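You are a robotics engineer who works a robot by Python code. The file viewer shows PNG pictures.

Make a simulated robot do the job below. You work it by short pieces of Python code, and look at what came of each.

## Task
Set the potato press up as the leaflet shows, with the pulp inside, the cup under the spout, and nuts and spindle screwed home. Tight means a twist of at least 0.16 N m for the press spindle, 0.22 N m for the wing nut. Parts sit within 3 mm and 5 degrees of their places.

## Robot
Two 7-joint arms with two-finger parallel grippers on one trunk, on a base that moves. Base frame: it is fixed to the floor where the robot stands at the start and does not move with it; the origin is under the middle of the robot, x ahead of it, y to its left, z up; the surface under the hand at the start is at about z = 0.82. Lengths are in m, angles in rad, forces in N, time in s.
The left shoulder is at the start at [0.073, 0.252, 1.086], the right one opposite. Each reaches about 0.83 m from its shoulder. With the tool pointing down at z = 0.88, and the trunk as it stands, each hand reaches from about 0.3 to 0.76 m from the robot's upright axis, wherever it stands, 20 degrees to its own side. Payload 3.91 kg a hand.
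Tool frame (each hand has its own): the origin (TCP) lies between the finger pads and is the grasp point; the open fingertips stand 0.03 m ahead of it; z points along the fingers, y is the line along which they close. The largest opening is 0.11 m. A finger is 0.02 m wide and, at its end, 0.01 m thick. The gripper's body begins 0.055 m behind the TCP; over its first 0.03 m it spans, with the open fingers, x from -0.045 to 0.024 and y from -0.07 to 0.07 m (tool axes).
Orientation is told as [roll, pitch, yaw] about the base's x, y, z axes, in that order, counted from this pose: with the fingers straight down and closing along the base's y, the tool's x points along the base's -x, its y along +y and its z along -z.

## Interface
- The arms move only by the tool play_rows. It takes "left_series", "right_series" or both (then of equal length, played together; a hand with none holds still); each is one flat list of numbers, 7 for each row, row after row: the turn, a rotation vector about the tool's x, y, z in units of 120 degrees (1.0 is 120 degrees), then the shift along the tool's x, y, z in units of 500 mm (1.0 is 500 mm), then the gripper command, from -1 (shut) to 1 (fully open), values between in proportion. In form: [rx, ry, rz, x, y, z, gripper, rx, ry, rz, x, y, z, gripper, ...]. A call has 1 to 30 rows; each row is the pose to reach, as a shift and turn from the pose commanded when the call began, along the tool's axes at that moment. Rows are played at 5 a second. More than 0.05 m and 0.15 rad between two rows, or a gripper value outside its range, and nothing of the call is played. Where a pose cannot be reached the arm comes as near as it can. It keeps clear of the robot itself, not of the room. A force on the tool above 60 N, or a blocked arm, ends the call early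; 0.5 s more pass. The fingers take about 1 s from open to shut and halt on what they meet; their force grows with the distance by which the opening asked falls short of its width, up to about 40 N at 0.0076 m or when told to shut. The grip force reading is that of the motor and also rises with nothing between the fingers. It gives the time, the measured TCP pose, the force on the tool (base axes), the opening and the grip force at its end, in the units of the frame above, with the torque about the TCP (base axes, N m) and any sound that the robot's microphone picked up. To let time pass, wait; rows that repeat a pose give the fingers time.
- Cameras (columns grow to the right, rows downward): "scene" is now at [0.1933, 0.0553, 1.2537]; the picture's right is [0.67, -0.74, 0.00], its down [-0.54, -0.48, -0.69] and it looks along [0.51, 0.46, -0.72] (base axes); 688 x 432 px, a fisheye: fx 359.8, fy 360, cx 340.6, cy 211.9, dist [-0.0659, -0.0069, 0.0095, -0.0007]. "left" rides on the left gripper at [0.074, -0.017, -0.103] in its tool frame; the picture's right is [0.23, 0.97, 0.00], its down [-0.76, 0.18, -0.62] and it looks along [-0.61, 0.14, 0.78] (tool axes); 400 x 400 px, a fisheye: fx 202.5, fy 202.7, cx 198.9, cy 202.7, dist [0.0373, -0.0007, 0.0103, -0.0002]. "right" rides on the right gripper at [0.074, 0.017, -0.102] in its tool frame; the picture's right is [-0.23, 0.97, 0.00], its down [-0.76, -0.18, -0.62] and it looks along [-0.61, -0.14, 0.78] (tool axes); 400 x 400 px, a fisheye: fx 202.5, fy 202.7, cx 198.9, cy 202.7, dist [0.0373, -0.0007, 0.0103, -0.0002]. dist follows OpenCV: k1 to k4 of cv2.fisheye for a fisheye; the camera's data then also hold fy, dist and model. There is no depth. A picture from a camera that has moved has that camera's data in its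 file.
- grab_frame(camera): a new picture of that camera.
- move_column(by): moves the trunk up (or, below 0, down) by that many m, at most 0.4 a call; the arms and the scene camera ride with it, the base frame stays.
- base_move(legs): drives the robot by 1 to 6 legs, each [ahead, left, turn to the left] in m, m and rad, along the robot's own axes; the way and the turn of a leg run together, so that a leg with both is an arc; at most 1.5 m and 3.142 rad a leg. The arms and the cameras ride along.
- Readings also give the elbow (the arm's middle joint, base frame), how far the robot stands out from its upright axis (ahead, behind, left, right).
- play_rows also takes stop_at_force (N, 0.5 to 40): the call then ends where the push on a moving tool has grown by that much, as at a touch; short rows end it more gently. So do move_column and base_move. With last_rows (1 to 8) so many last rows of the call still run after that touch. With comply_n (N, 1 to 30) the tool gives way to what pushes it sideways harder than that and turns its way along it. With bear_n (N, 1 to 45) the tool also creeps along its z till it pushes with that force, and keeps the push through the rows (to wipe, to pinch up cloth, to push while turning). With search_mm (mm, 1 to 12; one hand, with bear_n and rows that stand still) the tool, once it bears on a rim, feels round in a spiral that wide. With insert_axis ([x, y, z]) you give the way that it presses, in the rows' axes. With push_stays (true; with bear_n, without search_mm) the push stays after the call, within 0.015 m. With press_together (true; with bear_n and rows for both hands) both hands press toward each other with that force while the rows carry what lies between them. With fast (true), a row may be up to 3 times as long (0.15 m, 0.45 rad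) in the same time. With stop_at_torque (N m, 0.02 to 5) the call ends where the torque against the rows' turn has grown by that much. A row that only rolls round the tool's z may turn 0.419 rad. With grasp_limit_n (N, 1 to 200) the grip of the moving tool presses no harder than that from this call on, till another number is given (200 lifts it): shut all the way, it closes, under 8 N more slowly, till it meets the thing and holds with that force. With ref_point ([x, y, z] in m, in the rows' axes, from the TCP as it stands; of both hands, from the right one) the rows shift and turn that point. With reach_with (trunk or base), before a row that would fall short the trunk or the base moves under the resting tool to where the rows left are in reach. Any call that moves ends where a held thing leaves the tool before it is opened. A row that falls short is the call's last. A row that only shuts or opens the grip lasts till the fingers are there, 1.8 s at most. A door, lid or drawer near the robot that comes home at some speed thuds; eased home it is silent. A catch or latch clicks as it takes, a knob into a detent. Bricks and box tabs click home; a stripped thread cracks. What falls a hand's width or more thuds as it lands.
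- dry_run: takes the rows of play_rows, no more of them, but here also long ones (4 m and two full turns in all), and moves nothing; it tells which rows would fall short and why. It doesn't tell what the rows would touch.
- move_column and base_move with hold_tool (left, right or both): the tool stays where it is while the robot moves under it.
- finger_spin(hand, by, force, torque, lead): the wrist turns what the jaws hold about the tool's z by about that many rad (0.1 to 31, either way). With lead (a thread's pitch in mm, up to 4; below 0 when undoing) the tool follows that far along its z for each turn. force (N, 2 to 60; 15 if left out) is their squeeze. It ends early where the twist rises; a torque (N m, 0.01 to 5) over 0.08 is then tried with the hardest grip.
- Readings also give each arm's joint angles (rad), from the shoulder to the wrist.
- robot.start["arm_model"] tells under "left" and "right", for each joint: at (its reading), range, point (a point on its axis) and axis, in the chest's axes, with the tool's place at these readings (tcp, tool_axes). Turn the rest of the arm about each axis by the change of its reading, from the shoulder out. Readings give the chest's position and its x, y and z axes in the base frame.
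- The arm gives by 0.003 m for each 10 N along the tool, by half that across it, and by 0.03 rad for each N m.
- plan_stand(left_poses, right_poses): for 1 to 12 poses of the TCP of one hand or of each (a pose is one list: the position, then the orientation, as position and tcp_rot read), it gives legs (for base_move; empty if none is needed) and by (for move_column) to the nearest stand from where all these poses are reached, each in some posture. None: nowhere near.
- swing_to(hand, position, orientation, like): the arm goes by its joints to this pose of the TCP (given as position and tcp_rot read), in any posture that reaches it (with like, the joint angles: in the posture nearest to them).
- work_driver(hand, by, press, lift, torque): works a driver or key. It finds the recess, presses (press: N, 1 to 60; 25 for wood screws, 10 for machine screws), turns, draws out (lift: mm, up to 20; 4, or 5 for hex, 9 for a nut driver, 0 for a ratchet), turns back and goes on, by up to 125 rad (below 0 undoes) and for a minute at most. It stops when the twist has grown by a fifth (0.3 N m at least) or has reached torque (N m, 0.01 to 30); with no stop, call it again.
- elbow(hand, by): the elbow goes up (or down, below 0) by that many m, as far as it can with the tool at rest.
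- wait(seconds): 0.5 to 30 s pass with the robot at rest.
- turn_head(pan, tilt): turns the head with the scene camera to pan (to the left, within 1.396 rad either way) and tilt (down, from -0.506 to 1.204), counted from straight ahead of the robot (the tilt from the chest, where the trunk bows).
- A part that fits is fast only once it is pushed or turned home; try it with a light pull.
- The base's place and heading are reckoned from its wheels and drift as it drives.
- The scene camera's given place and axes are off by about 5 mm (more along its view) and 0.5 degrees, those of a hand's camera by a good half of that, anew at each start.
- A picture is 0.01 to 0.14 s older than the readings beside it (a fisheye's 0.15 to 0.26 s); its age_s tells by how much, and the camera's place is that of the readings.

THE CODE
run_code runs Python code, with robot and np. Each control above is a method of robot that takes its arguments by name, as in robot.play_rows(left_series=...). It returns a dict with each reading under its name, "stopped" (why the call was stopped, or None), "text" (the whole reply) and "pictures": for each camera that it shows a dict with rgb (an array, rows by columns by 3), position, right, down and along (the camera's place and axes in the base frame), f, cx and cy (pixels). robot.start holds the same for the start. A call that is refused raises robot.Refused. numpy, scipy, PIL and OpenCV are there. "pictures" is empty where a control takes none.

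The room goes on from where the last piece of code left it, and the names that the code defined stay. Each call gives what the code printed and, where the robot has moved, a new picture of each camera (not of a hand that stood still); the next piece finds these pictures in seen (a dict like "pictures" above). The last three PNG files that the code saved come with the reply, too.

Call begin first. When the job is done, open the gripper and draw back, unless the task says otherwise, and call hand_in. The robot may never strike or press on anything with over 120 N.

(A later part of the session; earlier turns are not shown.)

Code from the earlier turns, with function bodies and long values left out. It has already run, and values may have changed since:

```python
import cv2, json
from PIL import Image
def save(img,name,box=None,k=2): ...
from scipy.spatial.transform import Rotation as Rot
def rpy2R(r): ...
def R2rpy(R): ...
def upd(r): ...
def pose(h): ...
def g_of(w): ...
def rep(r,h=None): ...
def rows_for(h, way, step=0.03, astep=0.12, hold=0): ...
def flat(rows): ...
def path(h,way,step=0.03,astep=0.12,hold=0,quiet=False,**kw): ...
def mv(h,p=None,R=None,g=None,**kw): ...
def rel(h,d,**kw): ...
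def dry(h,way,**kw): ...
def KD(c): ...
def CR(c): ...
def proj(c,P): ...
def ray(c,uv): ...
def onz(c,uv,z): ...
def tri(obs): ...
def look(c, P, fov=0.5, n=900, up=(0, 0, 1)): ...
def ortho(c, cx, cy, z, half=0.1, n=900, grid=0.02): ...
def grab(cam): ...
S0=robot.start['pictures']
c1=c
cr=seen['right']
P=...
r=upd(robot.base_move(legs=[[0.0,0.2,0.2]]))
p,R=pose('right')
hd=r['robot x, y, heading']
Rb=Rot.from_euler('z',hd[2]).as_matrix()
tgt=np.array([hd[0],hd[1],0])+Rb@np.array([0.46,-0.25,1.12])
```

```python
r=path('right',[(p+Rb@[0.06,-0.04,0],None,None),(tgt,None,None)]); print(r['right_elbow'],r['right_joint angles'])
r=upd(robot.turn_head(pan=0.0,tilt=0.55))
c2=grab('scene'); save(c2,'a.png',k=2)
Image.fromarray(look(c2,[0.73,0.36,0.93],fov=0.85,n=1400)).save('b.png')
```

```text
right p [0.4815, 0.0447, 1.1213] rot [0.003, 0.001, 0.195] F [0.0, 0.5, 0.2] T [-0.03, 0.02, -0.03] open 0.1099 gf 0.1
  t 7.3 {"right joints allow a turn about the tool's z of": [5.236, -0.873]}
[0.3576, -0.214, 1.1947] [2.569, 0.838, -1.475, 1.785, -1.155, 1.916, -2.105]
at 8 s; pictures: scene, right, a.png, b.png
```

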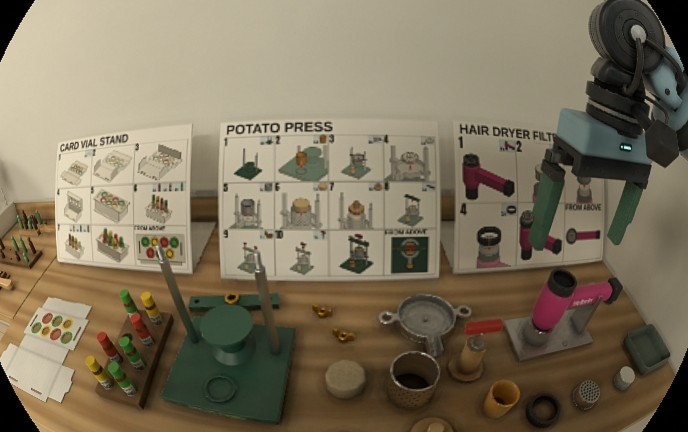

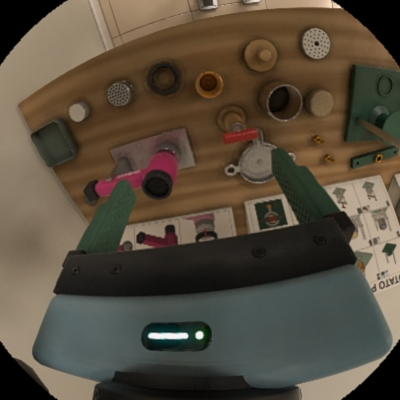

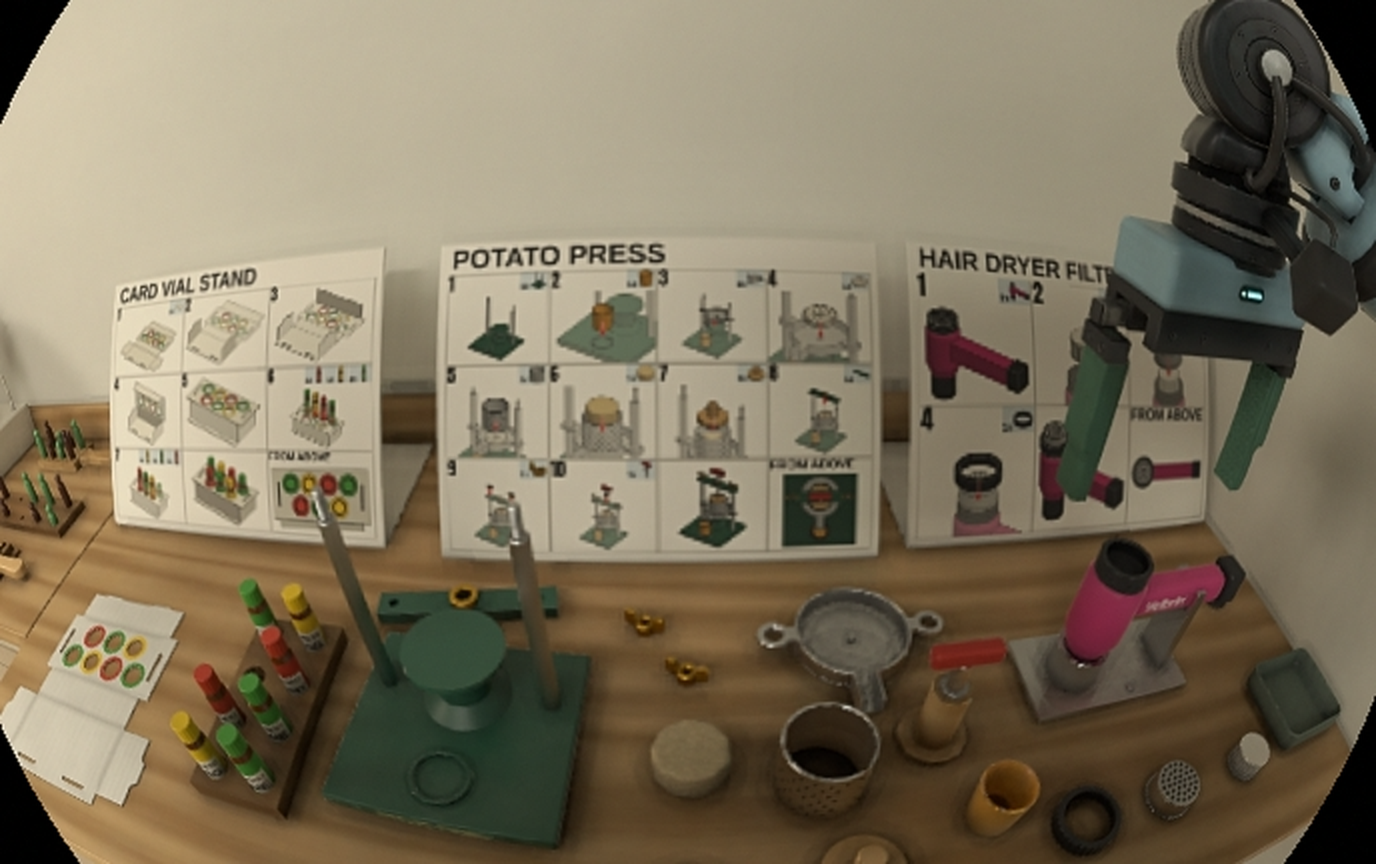

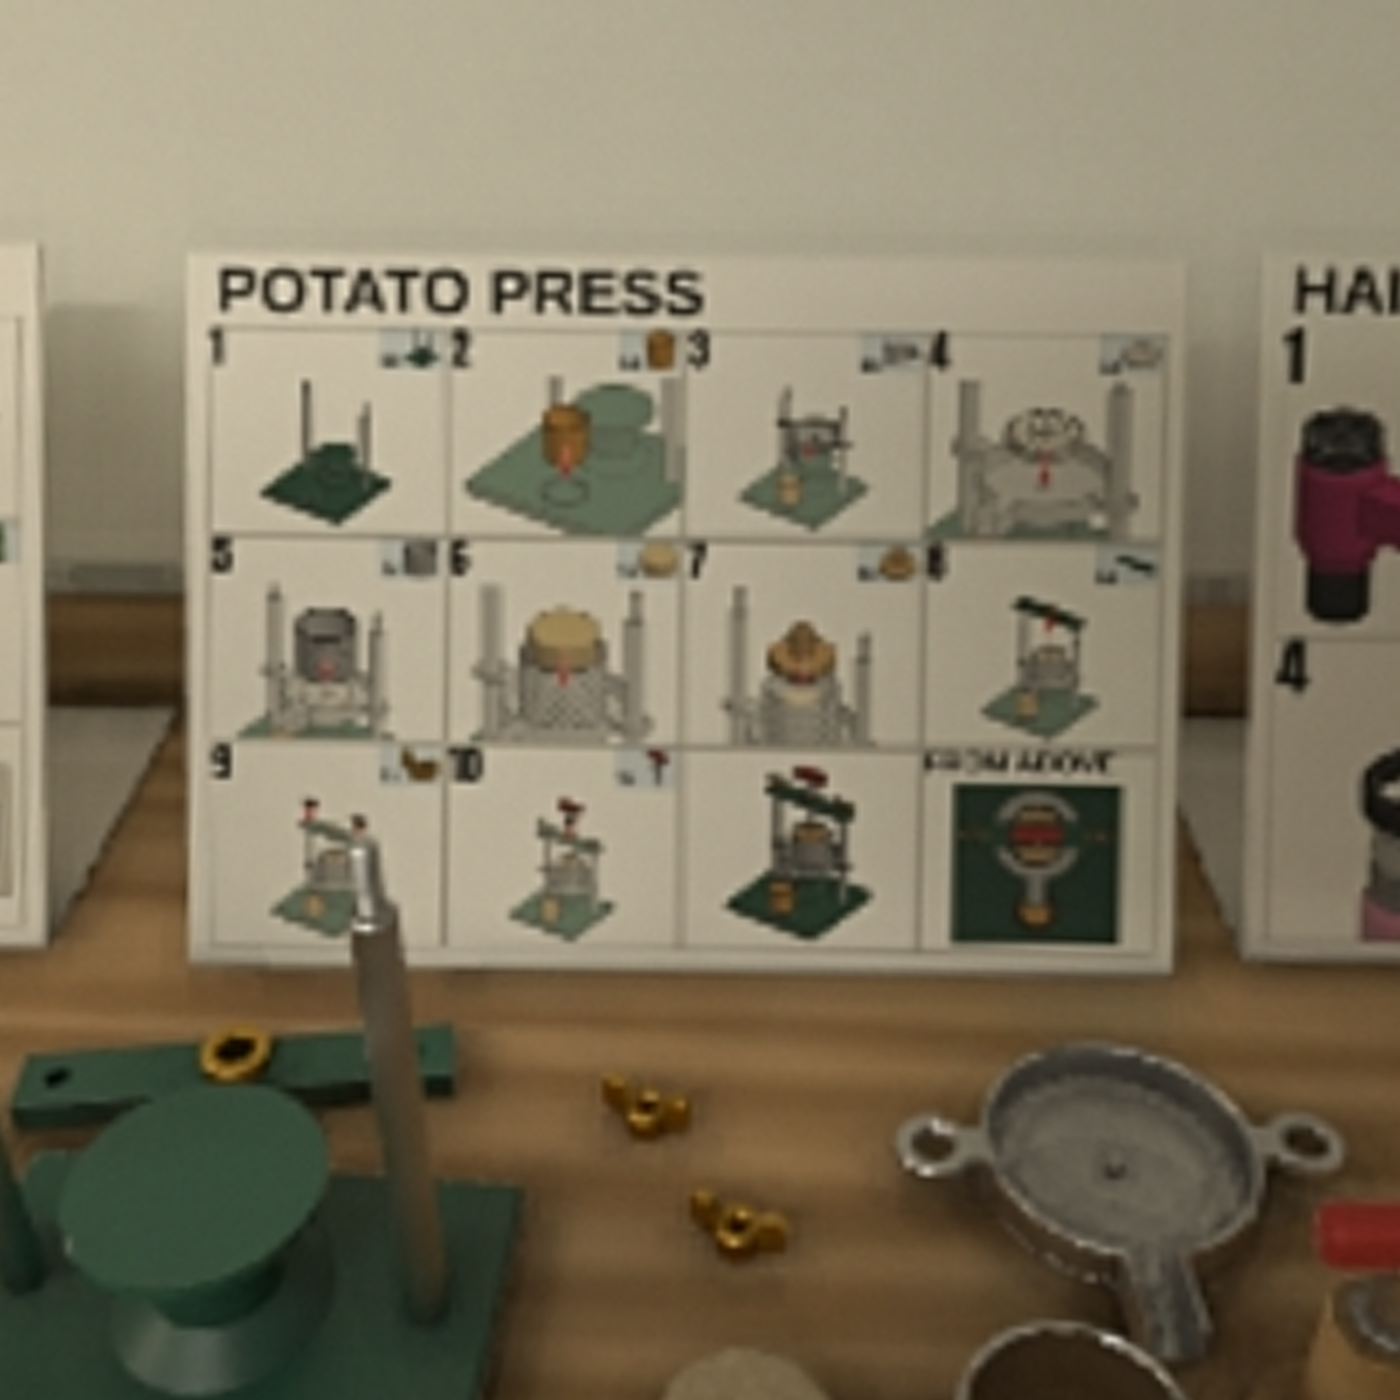

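```python
def RZ(yaw,pitch=0,roll=0): return rpy2R([roll,pitch,yaw])
def reach(h,p,R,via=None):
    way=([(v,None,None) for v in via] if via else [])+[(p,R,None)]
    r=robot.dry_run(**{h+'_series':flat(rows_for(h,way,step=0.1,astep=0.3))}); return r['text'].replace('\n',' | ')[:330]
for p_,y in [([0.37,0.30,1.0],0.2),([0.37,0.30,1.0],-0.9),([0.37,0.30,1.0],1.3),([0.44,0.06,0.87],0.2),([0.44,0.06,0.87],-0.6),([0.62,0.18,0.86],-0.9),([0.62,0.18,0.86],1.2),([0.48,0.467,0.9],-0.9),([0.48,0.467,0.9],1.2),([0.48,0.467,1.12],-0.9),([0.48,0.467,1.12],1.2),([0.58,0.51,0.85],-1.3),([0.58,0.51,0.85],1.8),([0.51,0.11,0.93],-1.3)]:
    print('L',p_,y,reach('left',p_,RZ(y)))
```

```text
L [0.37, 0.3, 1.0] 0.2 left hand would fall short: row 4 (row 4: joint 2 at its end (1 is at the shoulder); short by 0.088 m and 0.0 rad; another posture of the arm reaches the last pose; with reach_with the robot looks for a place from which the rows are in reach)
L [0.37, 0.3, 1.0] -0.9 left hand would fall short: row 4 (row 4: joint 2 at its end (1 is at the shoulder); short by 0.088 m and 0.244 rad; another posture of the arm reaches the last pose; with reach_with the robot looks for a place from which the rows are in reach)
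L [0.37, 0.3, 1.0] 1.3 left hand would fall short: row 4 (row 4: joint 2 at its end (1 is at the shoulder); short by 0.088 m and 0.244 rad; another posture of the arm reaches the last pose; with reach_with the robot looks for a place from which the rows are in reach)
L [0.44, 0.06, 0.87] 0.2 left hand would fall short: row 4, 5, 6, 7 (row 4: joint 2 at its end (1 is at the shoulder); short by 0.071 m and 0.0 rad; no clear posture reaches the last pose from here; it does with the base -0.071 m ahead and -0.071 to the left; it does with the tool turned by [-0.506, -0.105, 0.0] rad about the base axes; with reach_with 
L [0.44, 0.06, 0.87] -0.6 left hand would fall short: row 4, 5, 6, 7 (row 4: joint 2 at its end (1 is at the shoulder); short by 0.07 m and 0.07 rad; no clear posture reaches the last pose from here; it does with the base -0.071 m ahead and -0.071 to the left; it does with the tool turned by [-0.262, -0.052, 0.0] rad about the base axes; with reach_with 
L [0.62, 0.18, 0.86] -0.9 left hand would fall short: row 4, 5, 6, 7 (row 4: joint 2 at its end (1 is at the shoulder); short by 0.051 m and 0.07 rad; no clear posture reaches the last pose from here; it does with the base 0.071 m ahead and -0.071 to the left; it does with the tool turned by [-0.052, -0.524, 0.0] rad about the base axes; with reach_with 
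L [0.62, 0.18, 0.86] 1.2 left hand would fall short: row 4, 5, 6, 7 (row 4: joint 2 at its end (1 is at the shoulder); short by 0.051 m and 0.07 rad; no clear posture reaches the last pose from here; it does with the base 0.071 m ahead and -0.071 to the left; it does with the tool turned by [-0.192, -0.489, 0.0] rad about the base axes; with reach_with 
L [0.48, 0.467, 0.9] -0.9 every row is in reach
L [0.48, 0.467, 0.9] 1.2 every row is in reach
L [0.48, 0.467, 1.12] -0.9 left hand would fall short: row 4 (row 4: joint 2 at its end (1 is at the shoulder); short by 0.024 m and 0.087 rad; another posture of the arm reaches the last pose; with reach_with the robot looks for a place from which the rows are in reach)
L [0.48, 0.467, 1.12] 1.2 left hand would fall short: row 4 (row 4: joint 2 at its end (1 is at the shoulder); short by 0.024 m and 0.07 rad; another posture of the arm reaches the last pose; with reach_with the robot looks for a place from which the rows are in reach)
L [0.58, 0.51, 0.85] -1.3 left hand would fall short: row 5 (row 5: joint 2 at its end (1 is at the shoulder); short by 0.059 m and 0.192 rad; another posture of the arm reaches the last pose; with reach_with the robot looks for a place from which the rows are in reach)
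L [0.58, 0.51, 0.85] 1.8 left hand would fall short: row 6 (row 6: joint 2 at its end (1 is at the shoulder); short by 0.061 m and 0.192 rad; another posture of the arm reaches the last pose; with reach_with the robot looks for a place from which the rows are in reach)
L [0.51, 0.11, 0.93] -1.3 left hand would fall short: row 4, 5, 6, 7 (row 4: joint 2 at its end (1 is at the shoulder); short by 0.057 m and 0.14 rad; no clear posture reaches the last pose from here; it does with the base 0.0 m ahead and -0.1 to the left; it does with the tool turned by [-0.244, -0.07, 0.0] rad about the base axes; with reach_with the r
at 8 s; pictures: scene
```

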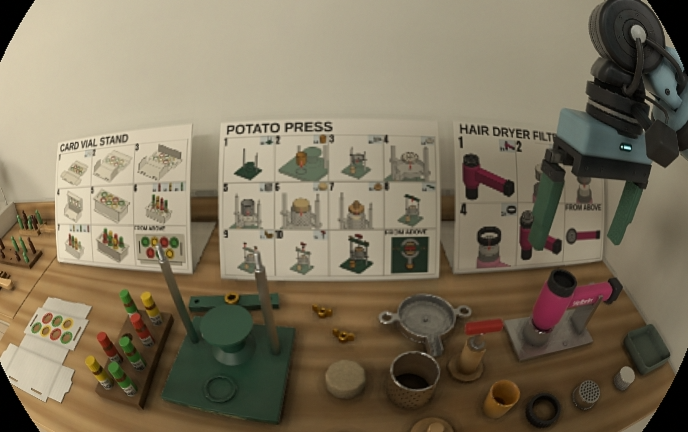

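```python
L=[([0.37,0.30,1.0],0.2),([0.44,0.06,0.87],0.2),([0.62,0.18,0.86],-0.9),([0.62,0.18,0.86],1.2),([0.48,0.467,0.9],-0.9),([0.48,0.467,0.9],1.2),([0.48,0.467,1.13],0.2),([0.48,0.467,1.12],1.2),([0.58,0.51,0.85],1.8),([0.51,0.11,0.93],1.8),([0.474,0.54,1.06],0.2),([0.345,0.265,0.84],1.2)]
for p_,y in L: print('R',p_,y,reach('right',p_,RZ(y))[:260])
print(robot.plan_stand(right_poses=[p_+[0,0,y] for p_,y in L])['text'])
```

```text
R [0.37, 0.3, 1.0] 0.2 every row is in reach
R [0.44, 0.06, 0.87] 0.2 every row is in reach
R [0.62, 0.18, 0.86] -0.9 every row is in reach
R [0.62, 0.18, 0.86] 1.2 right hand would fall short: row 4 (row 4: joint 7 at its end (1 is at the shoulder); short by 0.071 m and 0.209 rad; another posture of the arm reaches the last pose; with reach_with the robot looks for a place from which the rows are in reach)
R [0.48, 0.467, 0.9] -0.9 right hand would fall short: row 5 (row 5: the arm would meet the robot's body; short by 0.052 m and 0.122 rad; no clear posture reaches the last pose from here; it does with the base 0.1 m ahead and 0.0 to the left; it does with the tool turned by [0.262, -0.
R [0.48, 0.467, 0.9] 1.2 right hand would fall short: row 5 (row 5: the arm would meet the robot's body; short by 0.044 m and 0.087 rad; no clear posture reaches the last pose from here; it does with the base 0.1 m ahead and 0.0 to the left; it does with the tool turned by [0.244, -0.
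R [0.48, 0.467, 1.13] 0.2 right hand would fall short: row 4, 5 (row 4: the arm would meet the robot's body; short by 0.004 m and 0.0 rad; no clear posture reaches the last pose from here; it does with the base 0.071 m ahead and 0.071 to the left; it does with the tool turned by [0.436
R [0.48, 0.467, 1.12] 1.2 right hand would fall short: row 5 (row 5: the arm would meet the robot's body; short by 0.088 m and 0.209 rad; no clear posture reaches the last pose from here; it does with the base 0.071 m ahead and 0.071 to the left; it does with the tool turned by [0.489,
R [0.58, 0.51, 0.85] 1.8 right hand would fall short: row 4, 5, 6 (row 4: joint 7 at its end (1 is at the shoulder); short by 0.037 m and 0.105 rad; no clear posture reaches the last pose from here; it does with the base 0.141 m ahead and 0.141 to the left; with reach_with the robot l
R [0.51, 0.11, 0.93] 1.8 right hand would fall short: row 4, 5, 6 (row 4: joint 6, 7 at its end (1 is at the shoulder); short by 0.009 m and 0.07 rad; another posture of the arm reaches the last pose; with reach_with the robot looks for a place from which the rows are in reach)
R [0.474, 0.54, 1.06] 0.2 right hand would fall short: row 4, 5 (row 4: the arm would meet the robot's body; short by 0.05 m and 0.0 rad; no clear posture reaches the last pose from here; it does with the base 0.141 m ahead and 0.141 to the left; with reach_with the robot looks for a p
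R [0.345, 0.265, 0.84] 1.2 every row is in reach
legs: [[0.15, 0.075, 0.0]]
by: 0.1
at 8 s; pictures: scene
```

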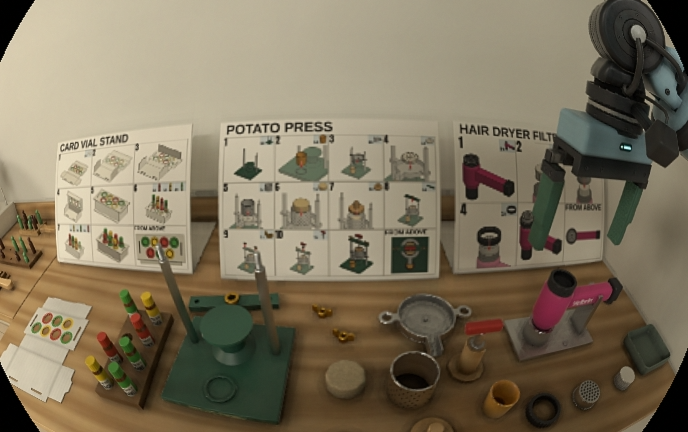

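```python
r=upd(robot.move_column(by=0.08)); print(r['text'])
r=upd(robot.base_move(legs=[[0.07,0.18,0.0]])); print(r['text'])
for p_,y in L: print('R',p_,y,reach('right',p_,RZ(y))[:260])
print(robot.plan_stand(right_poses=[p_+[0,0,y] for p_,y in L])['text'])
```

```text
time_s: 10.0
left_position: [0.234, 0.6478, 1.22]
left_tcp_rot: [0.001, 0.0, 0.194]
left_contact_force: [0.3, -0.5, 0.2]
left_torque: [0.04, 0.0, -0.01]
left_opening: 0.11
left_grasp_force: 0.0
left_joint angles: [0.538, 2.152, 0.305, 2.007, 2.281, -1.674, 0.532]
left_elbow: [-0.0593, 0.7245, 1.3605]
right_position: [0.4818, 0.0451, 1.1989]
right_tcp_rot: [0.001, 0.001, 0.193]
right_contact_force: [-0.3, -0.3, 0.1]
right_torque: [-0.01, -0.02, 0.01]
right_opening: 0.1099
right_grasp_force: 0.0
right_joint angles: [2.286, 0.792, -1.299, 1.728, -1.258, 2.007, -2.107]
right_elbow: [0.3586, -0.2029, 1.2507]
trunk travel left (down, up): [-0.427, 0.087]
robot x, y, heading: [-0.0195, 0.1987, 0.198]
stands out: [0.512, 0.28, 0.606, 0.543]
chest position: [0.019, 0.2055, 1.175]
chest axes: [[0.8983, 0.1771, -0.4021], [-0.1934, 0.9811, 0.0], [0.3945, 0.0778, 0.9156]]
head pan, tilt: [-0.002, 0.548]
time_s: 12.4
left_position: [0.2717, 0.8333, 1.2219]
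left_tcp_rot: [0.003, -0.002, 0.19]
left_contact_force: [0.7, 0.5, -0.3]
left_torque: [0.04, -0.02, 0.01]
left_opening: 0.11
left_grasp_force: 0.1
left_joint angles: [0.541, 2.152, 0.305, 2.007, 2.281, -1.676, 0.531]
left_elbow: [-0.0233, 0.9168, 1.3595]
right_position: [0.5152, 0.23, 1.2004]
right_tcp_rot: [0.002, -0.002, 0.187]
right_contact_force: [-0.5, -0.3, 0.6]
right_torque: [0.02, -0.03, 0.02]
right_opening: 0.1099
right_grasp_force: 0.0
right_joint angles: [2.288, 0.792, -1.299, 1.728, -1.257, 2.009, -2.105]
right_elbow: [0.3975, -0.0184, 1.2518]
trunk travel left (down, up): [-0.428, 0.086]
robot x, y, heading: [0.0142, 0.3869, 0.191]
stands out: [0.51, 0.28, 0.605, 0.544]
chest position: [0.0528, 0.3944, 1.1754]
chest axes: [[0.8995, 0.1728, -0.4013], [-0.1883, 0.9821, 0.0008], [0.3942, 0.0748, 0.916]]
head pan, tilt: [-0.002, 0.548]
R [0.37, 0.3, 1.0] 0.2 every row is in reach
R [0.44, 0.06, 0.87] 0.2 every row is in reach
R [0.62, 0.18, 0.86] -0.9 every row is in reach
R [0.62, 0.18, 0.86] 1.2 right hand would fall short: row 3, 4 (row 3: joint 7 at its end (1 is at the shoulder); short by 0.032 m and 0.087 rad; another posture of the arm reaches the last pose; with reach_with the robot looks for a place from which the rows are in reach)
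R [0.48, 0.467, 0.9] -0.9 every row is in reach
R [0.48, 0.467, 0.9] 1.2 every row is in reach
R [0.48, 0.467, 1.13] 0.2 every row is in reach
R [0.48, 0.467, 1.12] 1.2 every row is in reach
R [0.58, 0.51, 0.85] 1.8 right hand would fall short: row 4, 5, 6 (row 4: joint 7 at its end (1 is at the shoulder); short by 0.02 m and 0.07 rad; another posture of the arm reaches the last pose; with reach_with the robot looks for a place from which the rows are in reach)
R [0.51, 0.11, 0.93] 1.8 right hand would fall short: row 4, 5, 6 (row 4: joint 6, 7 at its end (1 is at the shoulder); short by 0.048 m and 0.262 rad; another posture of the arm reaches the last pose; with reach_with the robot looks for a place from which the rows are in reach)
R [0.474, 0.54, 1.06] 0.2 every row is in reach
R [0.345, 0.265, 0.84] 1.2 every row is in reach
legs: []
by: 0.0
at 12 s; pictures: scene, right, left
```

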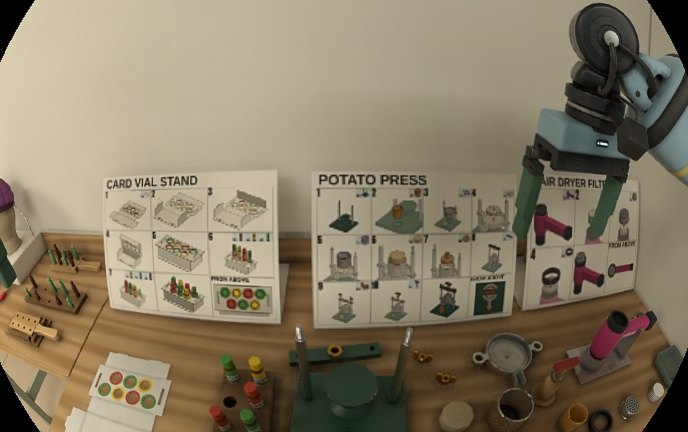

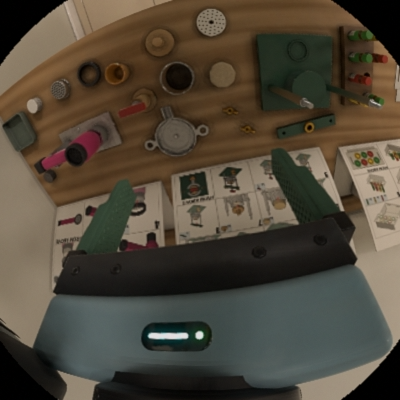

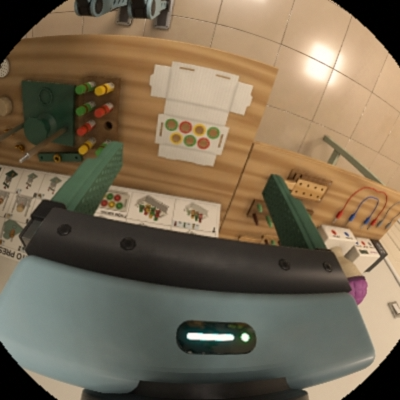

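```python
r=upd(robot.turn_head(pan=-0.15,tilt=0.85))
Rl=RZ(0.2,-0.75)
way=[([0.6,0.25,1.1],Rl,None),([0.665,0.27,1.0],Rl,None)]
dry('right',way)
r=path('right',way)
c=r['pictures']['right']
Image.fromarray(look(c,[0.75,0.33,0.93],fov=1.7,n=1400)).save('a.png')
```

```text
every row is in reach
right p [0.6652, 0.2708, 0.998] rot [0.0, -0.745, 0.202] F [-1.0, 0.1, 0.0] T [0.02, 0.01, 0.06] open 0.1099 gf 0.1
  t 16.4 {"right joints allow a turn about the tool's z of": [5.76, -1.396]}
Traceback (most recent call last):
  File "code11", line 7, in <module>
    c=r['pictures']['right']
      ~~~~~~~~~~~~~^^^^^^^^^
KeyError: 'right'
at 16 s; pictures: scene, right
```

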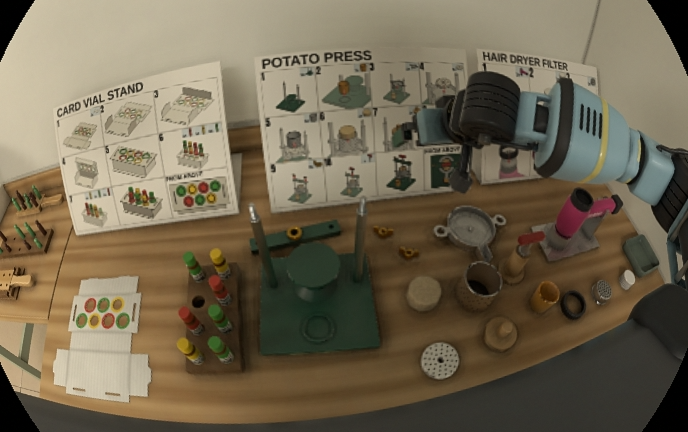

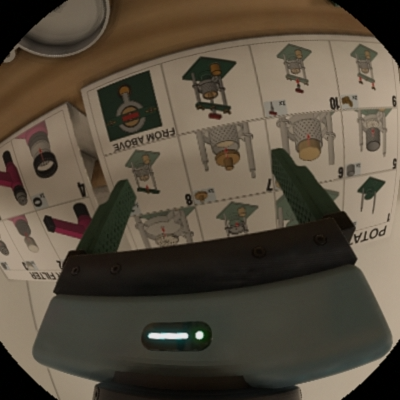

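```python
def grabn(cam,n=4):
    cs=[grab(cam) for i in range(n)]
    c=dict(cs[-1]); c['rgb']=np.mean([x['rgb'] for x in cs],0).round().astype(np.uint8); return c
def bright(im,g=0.7):
    im=np.asarray(im).astype(float); m=np.percentile(im,99.5); return (255*np.clip(im/m,0,1)**g).astype(np.uint8)
def sv(im,name,g=0.8): Image.fromarray(bright(im,g)).save(name)
c=grabn('right')
sv(look(c,[0.75,0.31,0.9],fov=1.3,n=1400),'a.png')
r=mv('right',[0.675,0.27,1.04],RZ(0.2,-1.15),hold=1)
c=grabn('right')
sv(look(c,[0.77,0.31,0.97],fov=1.3,n=1400),'b.png')
```

```text
right p [0.6747, 0.2696, 1.042] rot [0.005, -1.152, 0.199] F [-0.4, -0.4, 0.1] T [0.02, 0.02, -0.05] open 0.1099 gf 0.0
  t 18.2 {"right joints allow a turn about the tool's z of": [5.061, -1.92]}
at 18 s; pictures: scene, right, a.png, b.png
```

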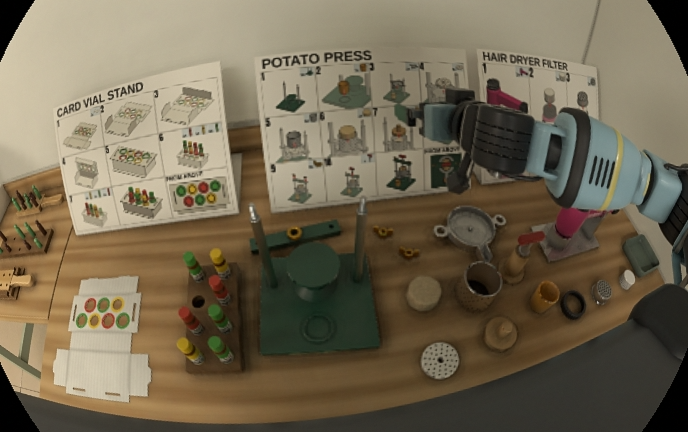

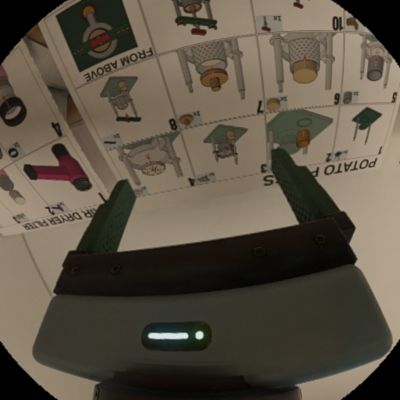

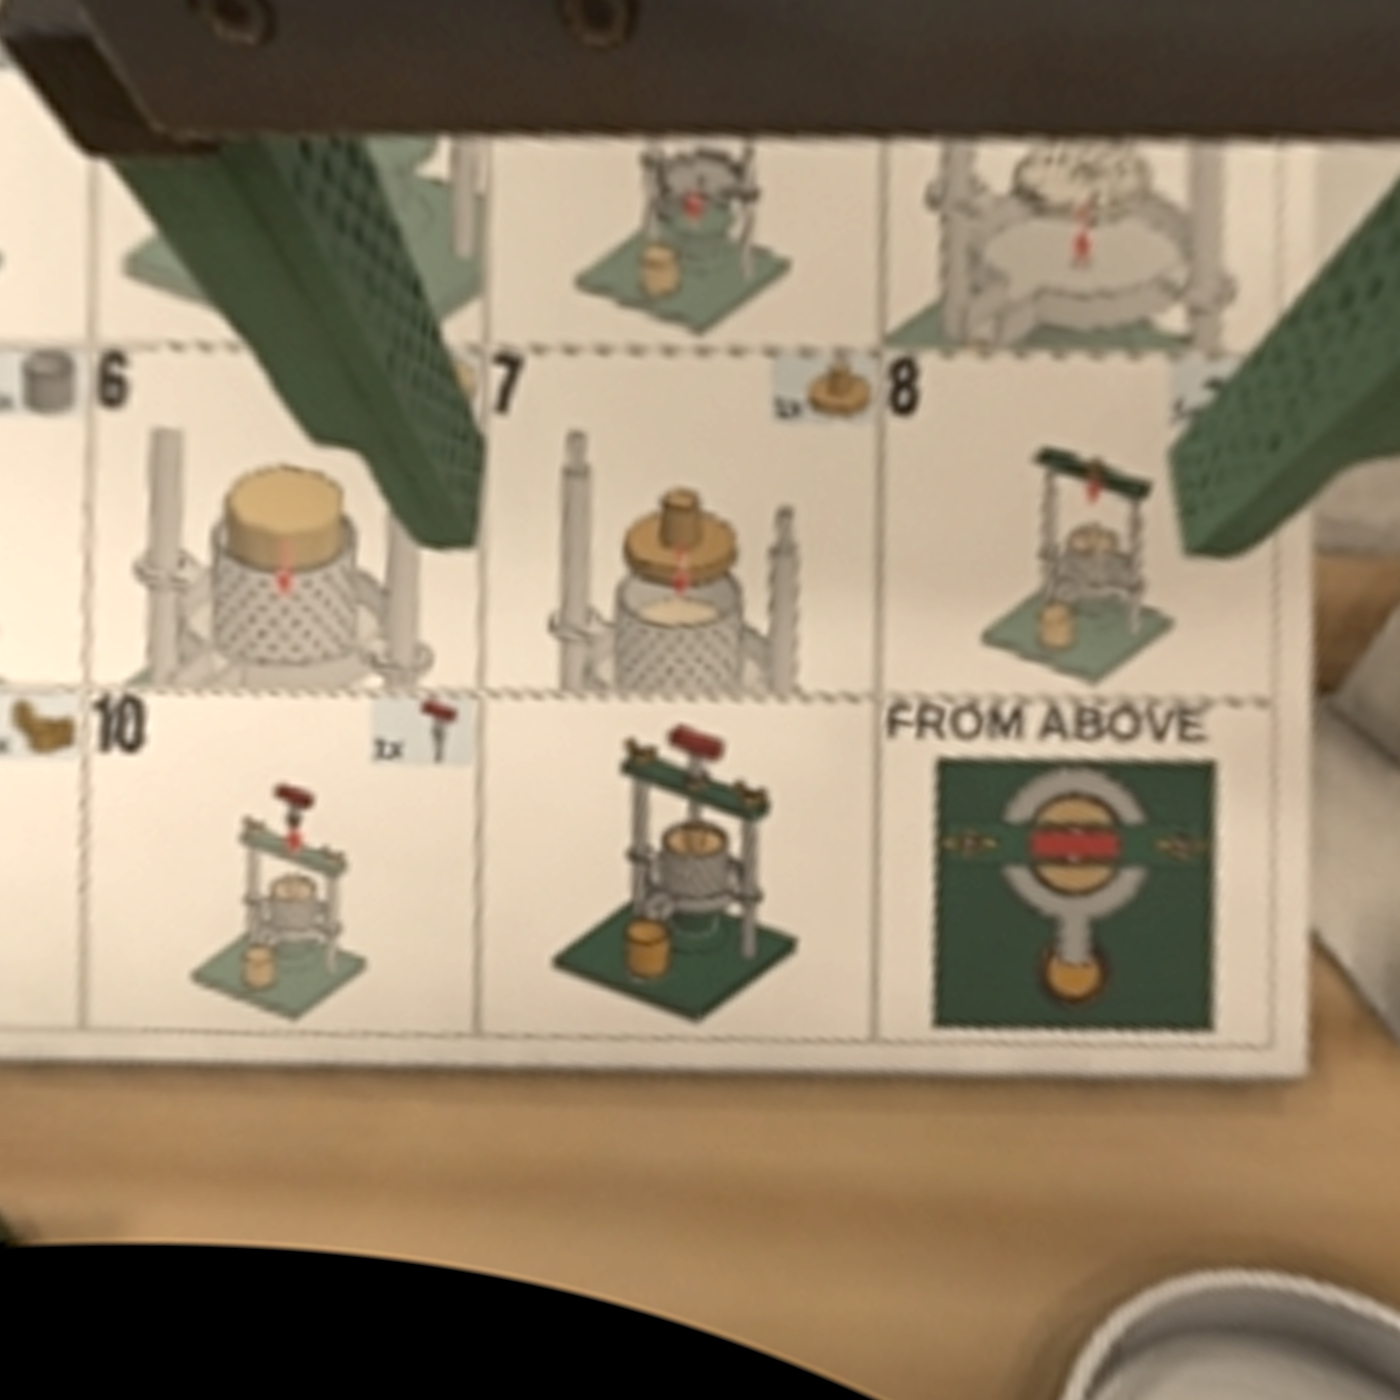

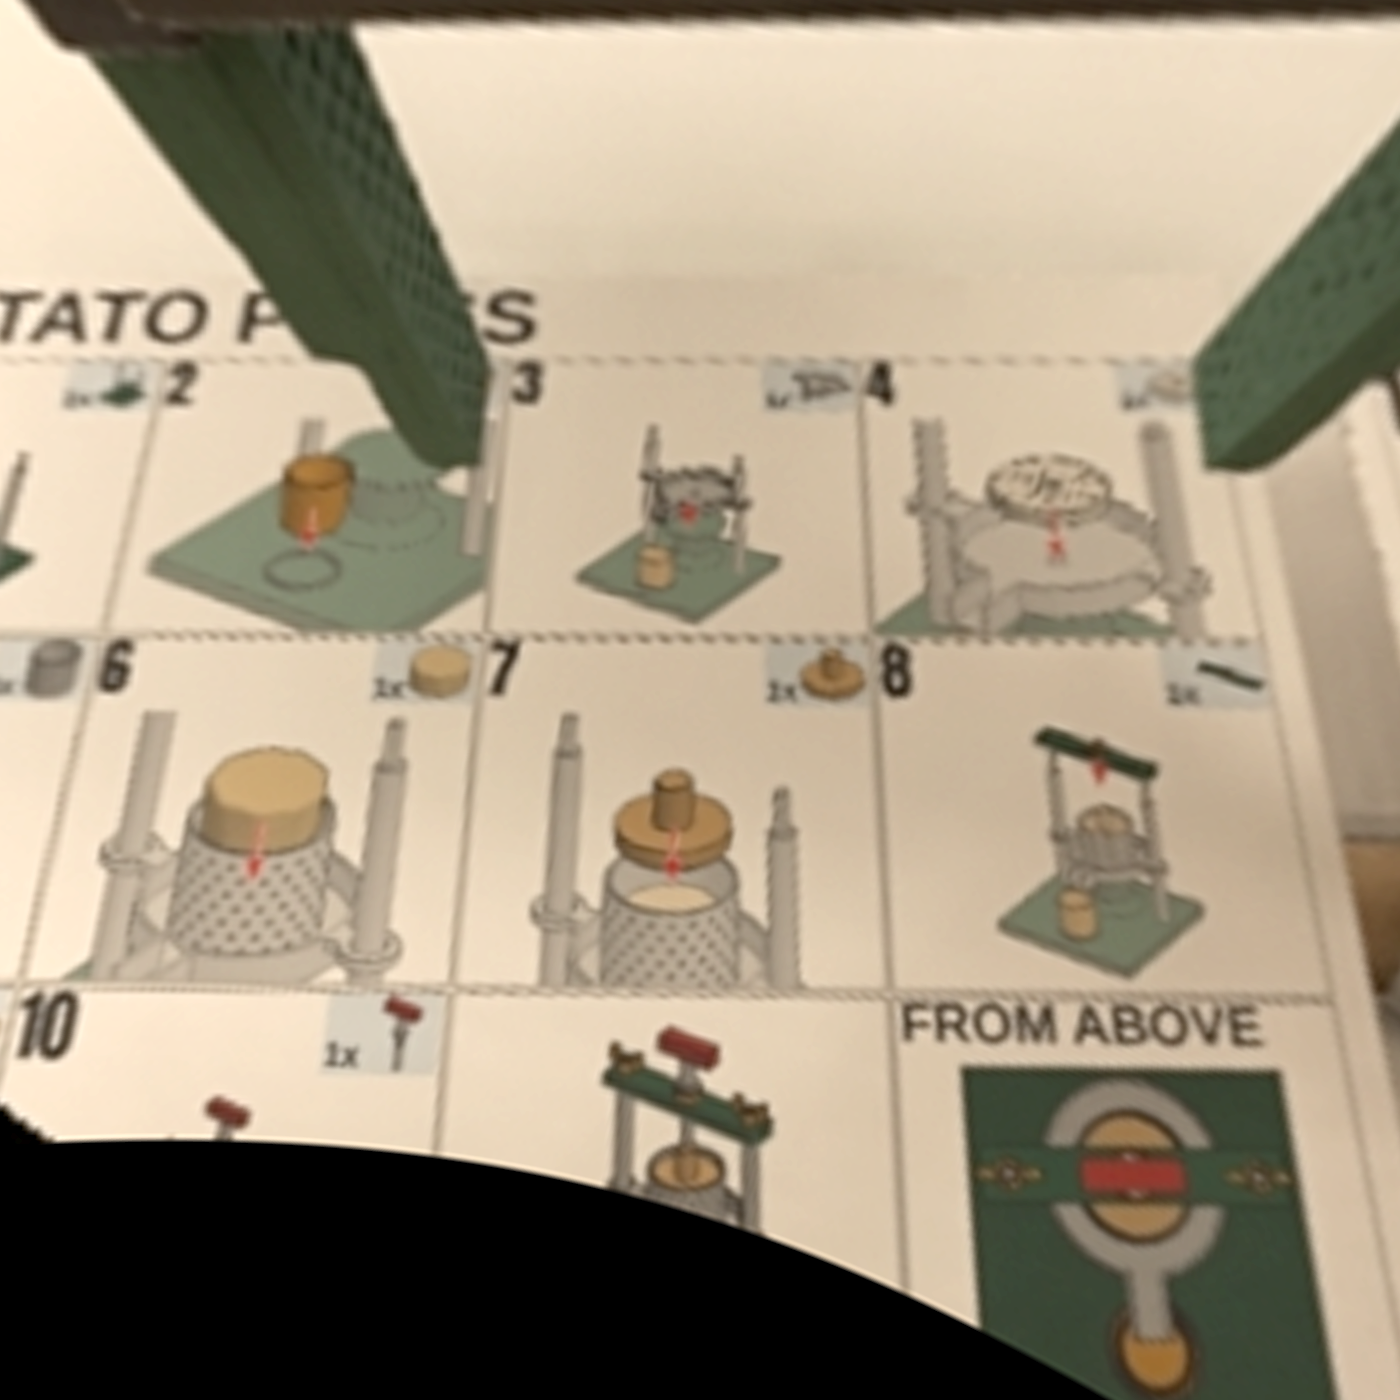

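```python
VW={}
def view(name,h='right',n=3):
    r=upd(robot.wait(seconds=0.5)); c=grabn(h,n); c['tcp'],c['R']=pose(h); c['cam']=h; VW[name]=c; return c
def go(h,p=None,R=None,g=None,step=0.035,astep=0.13,**kw):
    # long move, split if needed
    p0,Ra=pose(h); p=p0 if p is None else np.array(p,float); R=Ra if R is None else R
    rv=Rot.from_matrix(Ra.T@R).as_rotvec()
    n=int(np.ceil(max(np.linalg.norm(p-p0)/step,np.linalg.norm(rv)/astep,1)/27))
    for i in range(1,n+1):
        r=mv(h,p0+(p-p0)*i/n,Ra@Rot.from_rotvec(rv*i/n).as_matrix(),g,step=step,astep=astep,quiet=True,**kw)
        bad=[k for k in r if 'out of reach' in k]
        if bad or r['stopped']:
            rep(r,h); raise RuntimeError('short/stopped')
    return r
go('right',[0.56,0.24,1.08],RZ(0.2,-0.3))
go('right',[0.40,0.25,1.05],RZ(0.2)); view('k0')
go('right',[0.39,0.255,0.96],RZ(0.2)); view('k1')
go('right',[0.38,0.25,0.96],RZ(0.9)); view('k2')
go('right',[0.38,0.25,0.96],RZ(-0.7)); view('k3')
go('right',[0.38,0.25,0.96],RZ(-1.6)); view('k4')
r=go('right',[0.38,0.25,0.96],RZ(-2.5)); view('k5'); rep(r,'right'); print(r['right_joint angles'],r['right_elbow'])
def sheet(names,name='a.png',k=1.25,cols=3):
    ims=[cv2.resize(bright(VW[n]['rgb'],0.8),None,fx=k,fy=k,interpolation=cv2.INTER_CUBIC) for n in names]
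    while len(ims)%cols: ims.append(ims[0]*0)
    Image.fromarray(np.vstack([np.hstack(ims[i:i+cols]) for i in range(0,len(ims),cols)])).save(name)
sheet(['k%d'%i for i in range(6)])
```

```text
right p [0.3787, 0.249, 0.9622] rot [-0.004, 0.001, -2.5] F [0.7, 0.3, -0.6] T [0.03, 0.01, -0.01] open 0.1099 gf 0.1
  t 33.2 {"right joints allow a turn about the tool's z of": [1.92, -4.014]}
[1.923, 0.963, -1.574, 2.435, -1.63, 1.56, 1.019] [0.3776, -0.0604, 1.1567]
at 34 s; pictures: scene, right, a.png
```

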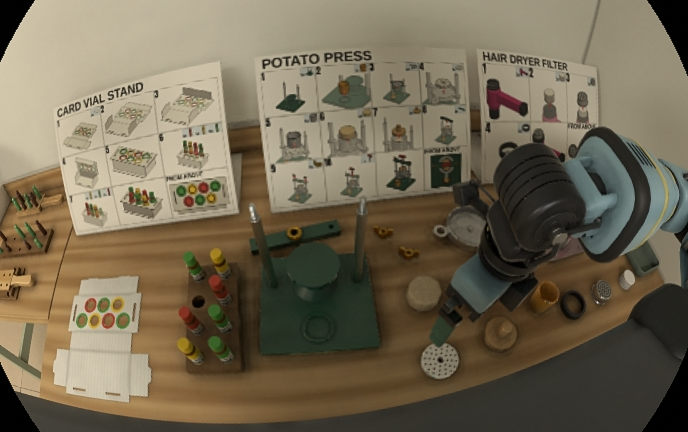

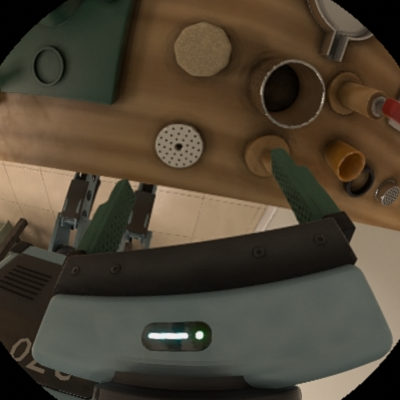

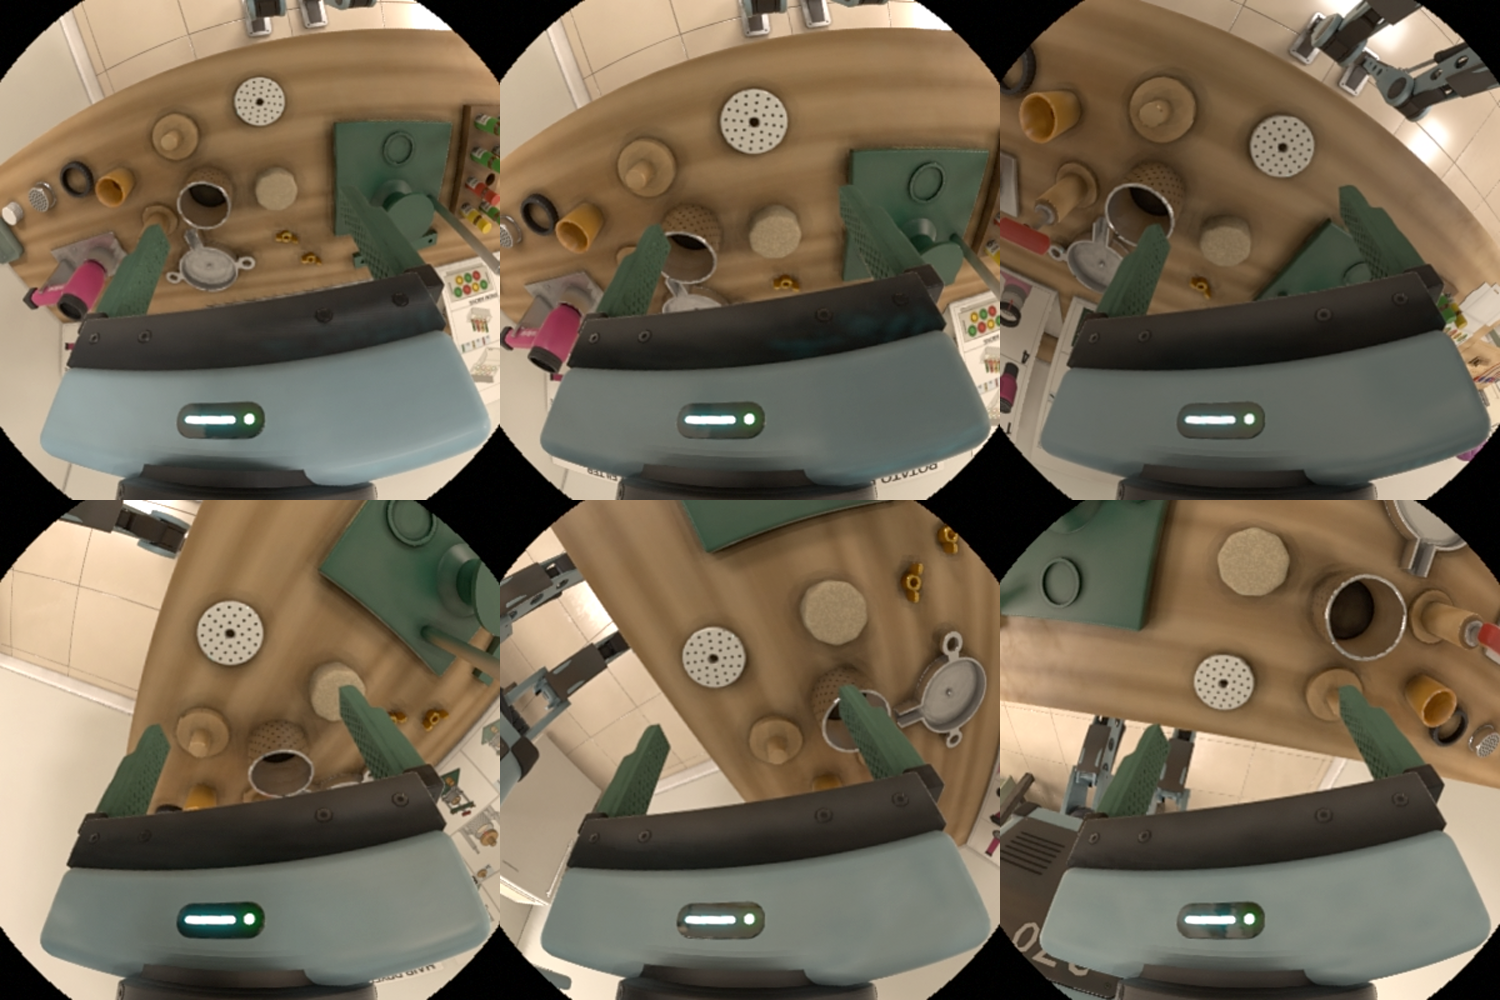

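```python
go('right',[0.36,0.26,0.93],RZ(-3.1)); view('k6')
go('right',[0.35,0.265,0.90],RZ(-2.0)); view('k7')
go('right',[0.36,0.26,0.96],RZ(-2.0,0.35)); view('k8')
go('right',[0.40,0.22,0.98],RZ(-2.0,-0.3)); view('k9')
go('right',[0.38,0.25,0.96],RZ(-1.0,0,0.35)); view('k10')
go('right',[0.37,0.26,0.93],RZ(0.0,0,0.3)); view('k11')
go('right',[0.42,0.20,0.99],RZ(0.2,0.25,0)); view('k12')
go('right',[0.44,0.19,1.0],RZ(0.2,0,0)); view('k13')
sheet(['k%d'%i for i in range(6,14)],cols=4,k=1)
ims=[bright(ortho(VW['k%d'%i],0.347,0.265,0.83,half=0.05,n=300,grid=0)) for i in range(14)]+[np.zeros((300,300,3),np.uint8)]
Image.fromarray(np.vstack([np.hstack(ims[i:i+5]) for i in (0,5,10)])).save('b.png')
```

```text
right p [0.3548, 0.2645, 0.9154] rot [-0.004, 0.089, -1.998] F [-0.1, 0.5, 0.6] T [0.05, 0.01, 0.06] open 0.1099 gf 0.0
  t 38.9 {'right hand out of reach, approached as far as the arm can': 'row 1 (row 1: joint 4 at its end (1 is at the shoulder); short by 0.005 m and 0.035 rad)', "right joints allow a turn about the tool's z of": [2.443, -3.665]}
Traceback (most recent call last):
  File "code14", line 4, in <module>
    go('right',[0.36,0.26,0.96],RZ(-2.0,0.35)); view('k8')
    ~~^^^^^^^^^^^^^^^^^^^^^^^^^^^^^^^^^^^^^^^^
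  File "code13", line 14, in go
    rep(r,h); raise RuntimeError('short/stopped')
              ^^^^^^^^^^^^^^^^^^^^^^^^^^^^^^^^^^^
RuntimeError: short/stopped
at 39 s; pictures: scene, right
```

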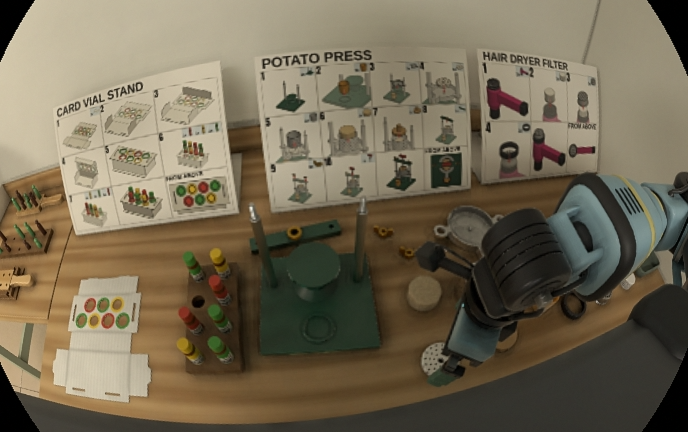

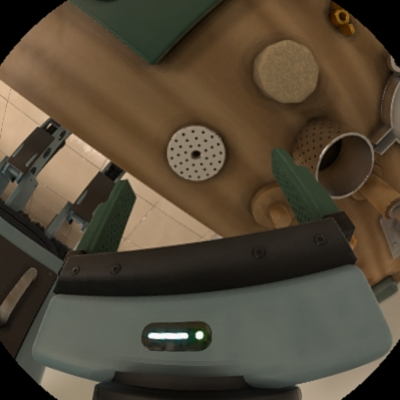

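```python
def RT(yaw,wx=0,wy=0):
    # wrist leans toward +x by wx, toward +y by wy
    return Rot.from_rotvec([-wy,wx,0]).as_matrix()@RZ(yaw)
go('right',[0.37,0.25,0.96],RT(-2.0,0.3,0)); view('k8')
go('right',[0.38,0.24,0.96],RT(-1.0,0.3,0)); view('k9')
go('right',[0.38,0.23,0.96],RT(-0.3,0.0,0.25)); view('k10')
go('right',[0.37,0.26,0.93],RT(0.2,0.25,0)); view('k11')
go('right',[0.44,0.19,1.0],RZ(0.2,0,0)); view('k12')
go('right',[0.48,0.10,1.02],RZ(0.2,0,0)); view('k13')
sheet(['k%d'%i for i in range(6,14)],cols=4,k=1)
ims=[bright(ortho(VW['k%d'%i],0.347,0.265,0.83,half=0.05,n=300,grid=0)) for i in range(14)]+[np.zeros((300,300,3),np.uint8)]
Image.fromarray(np.vstack([np.hstack(ims[i:i+5]) for i in (0,5,10)])).save('b.png')
```

```text
at 51 s; pictures: scene, right, a.png, b.png
```

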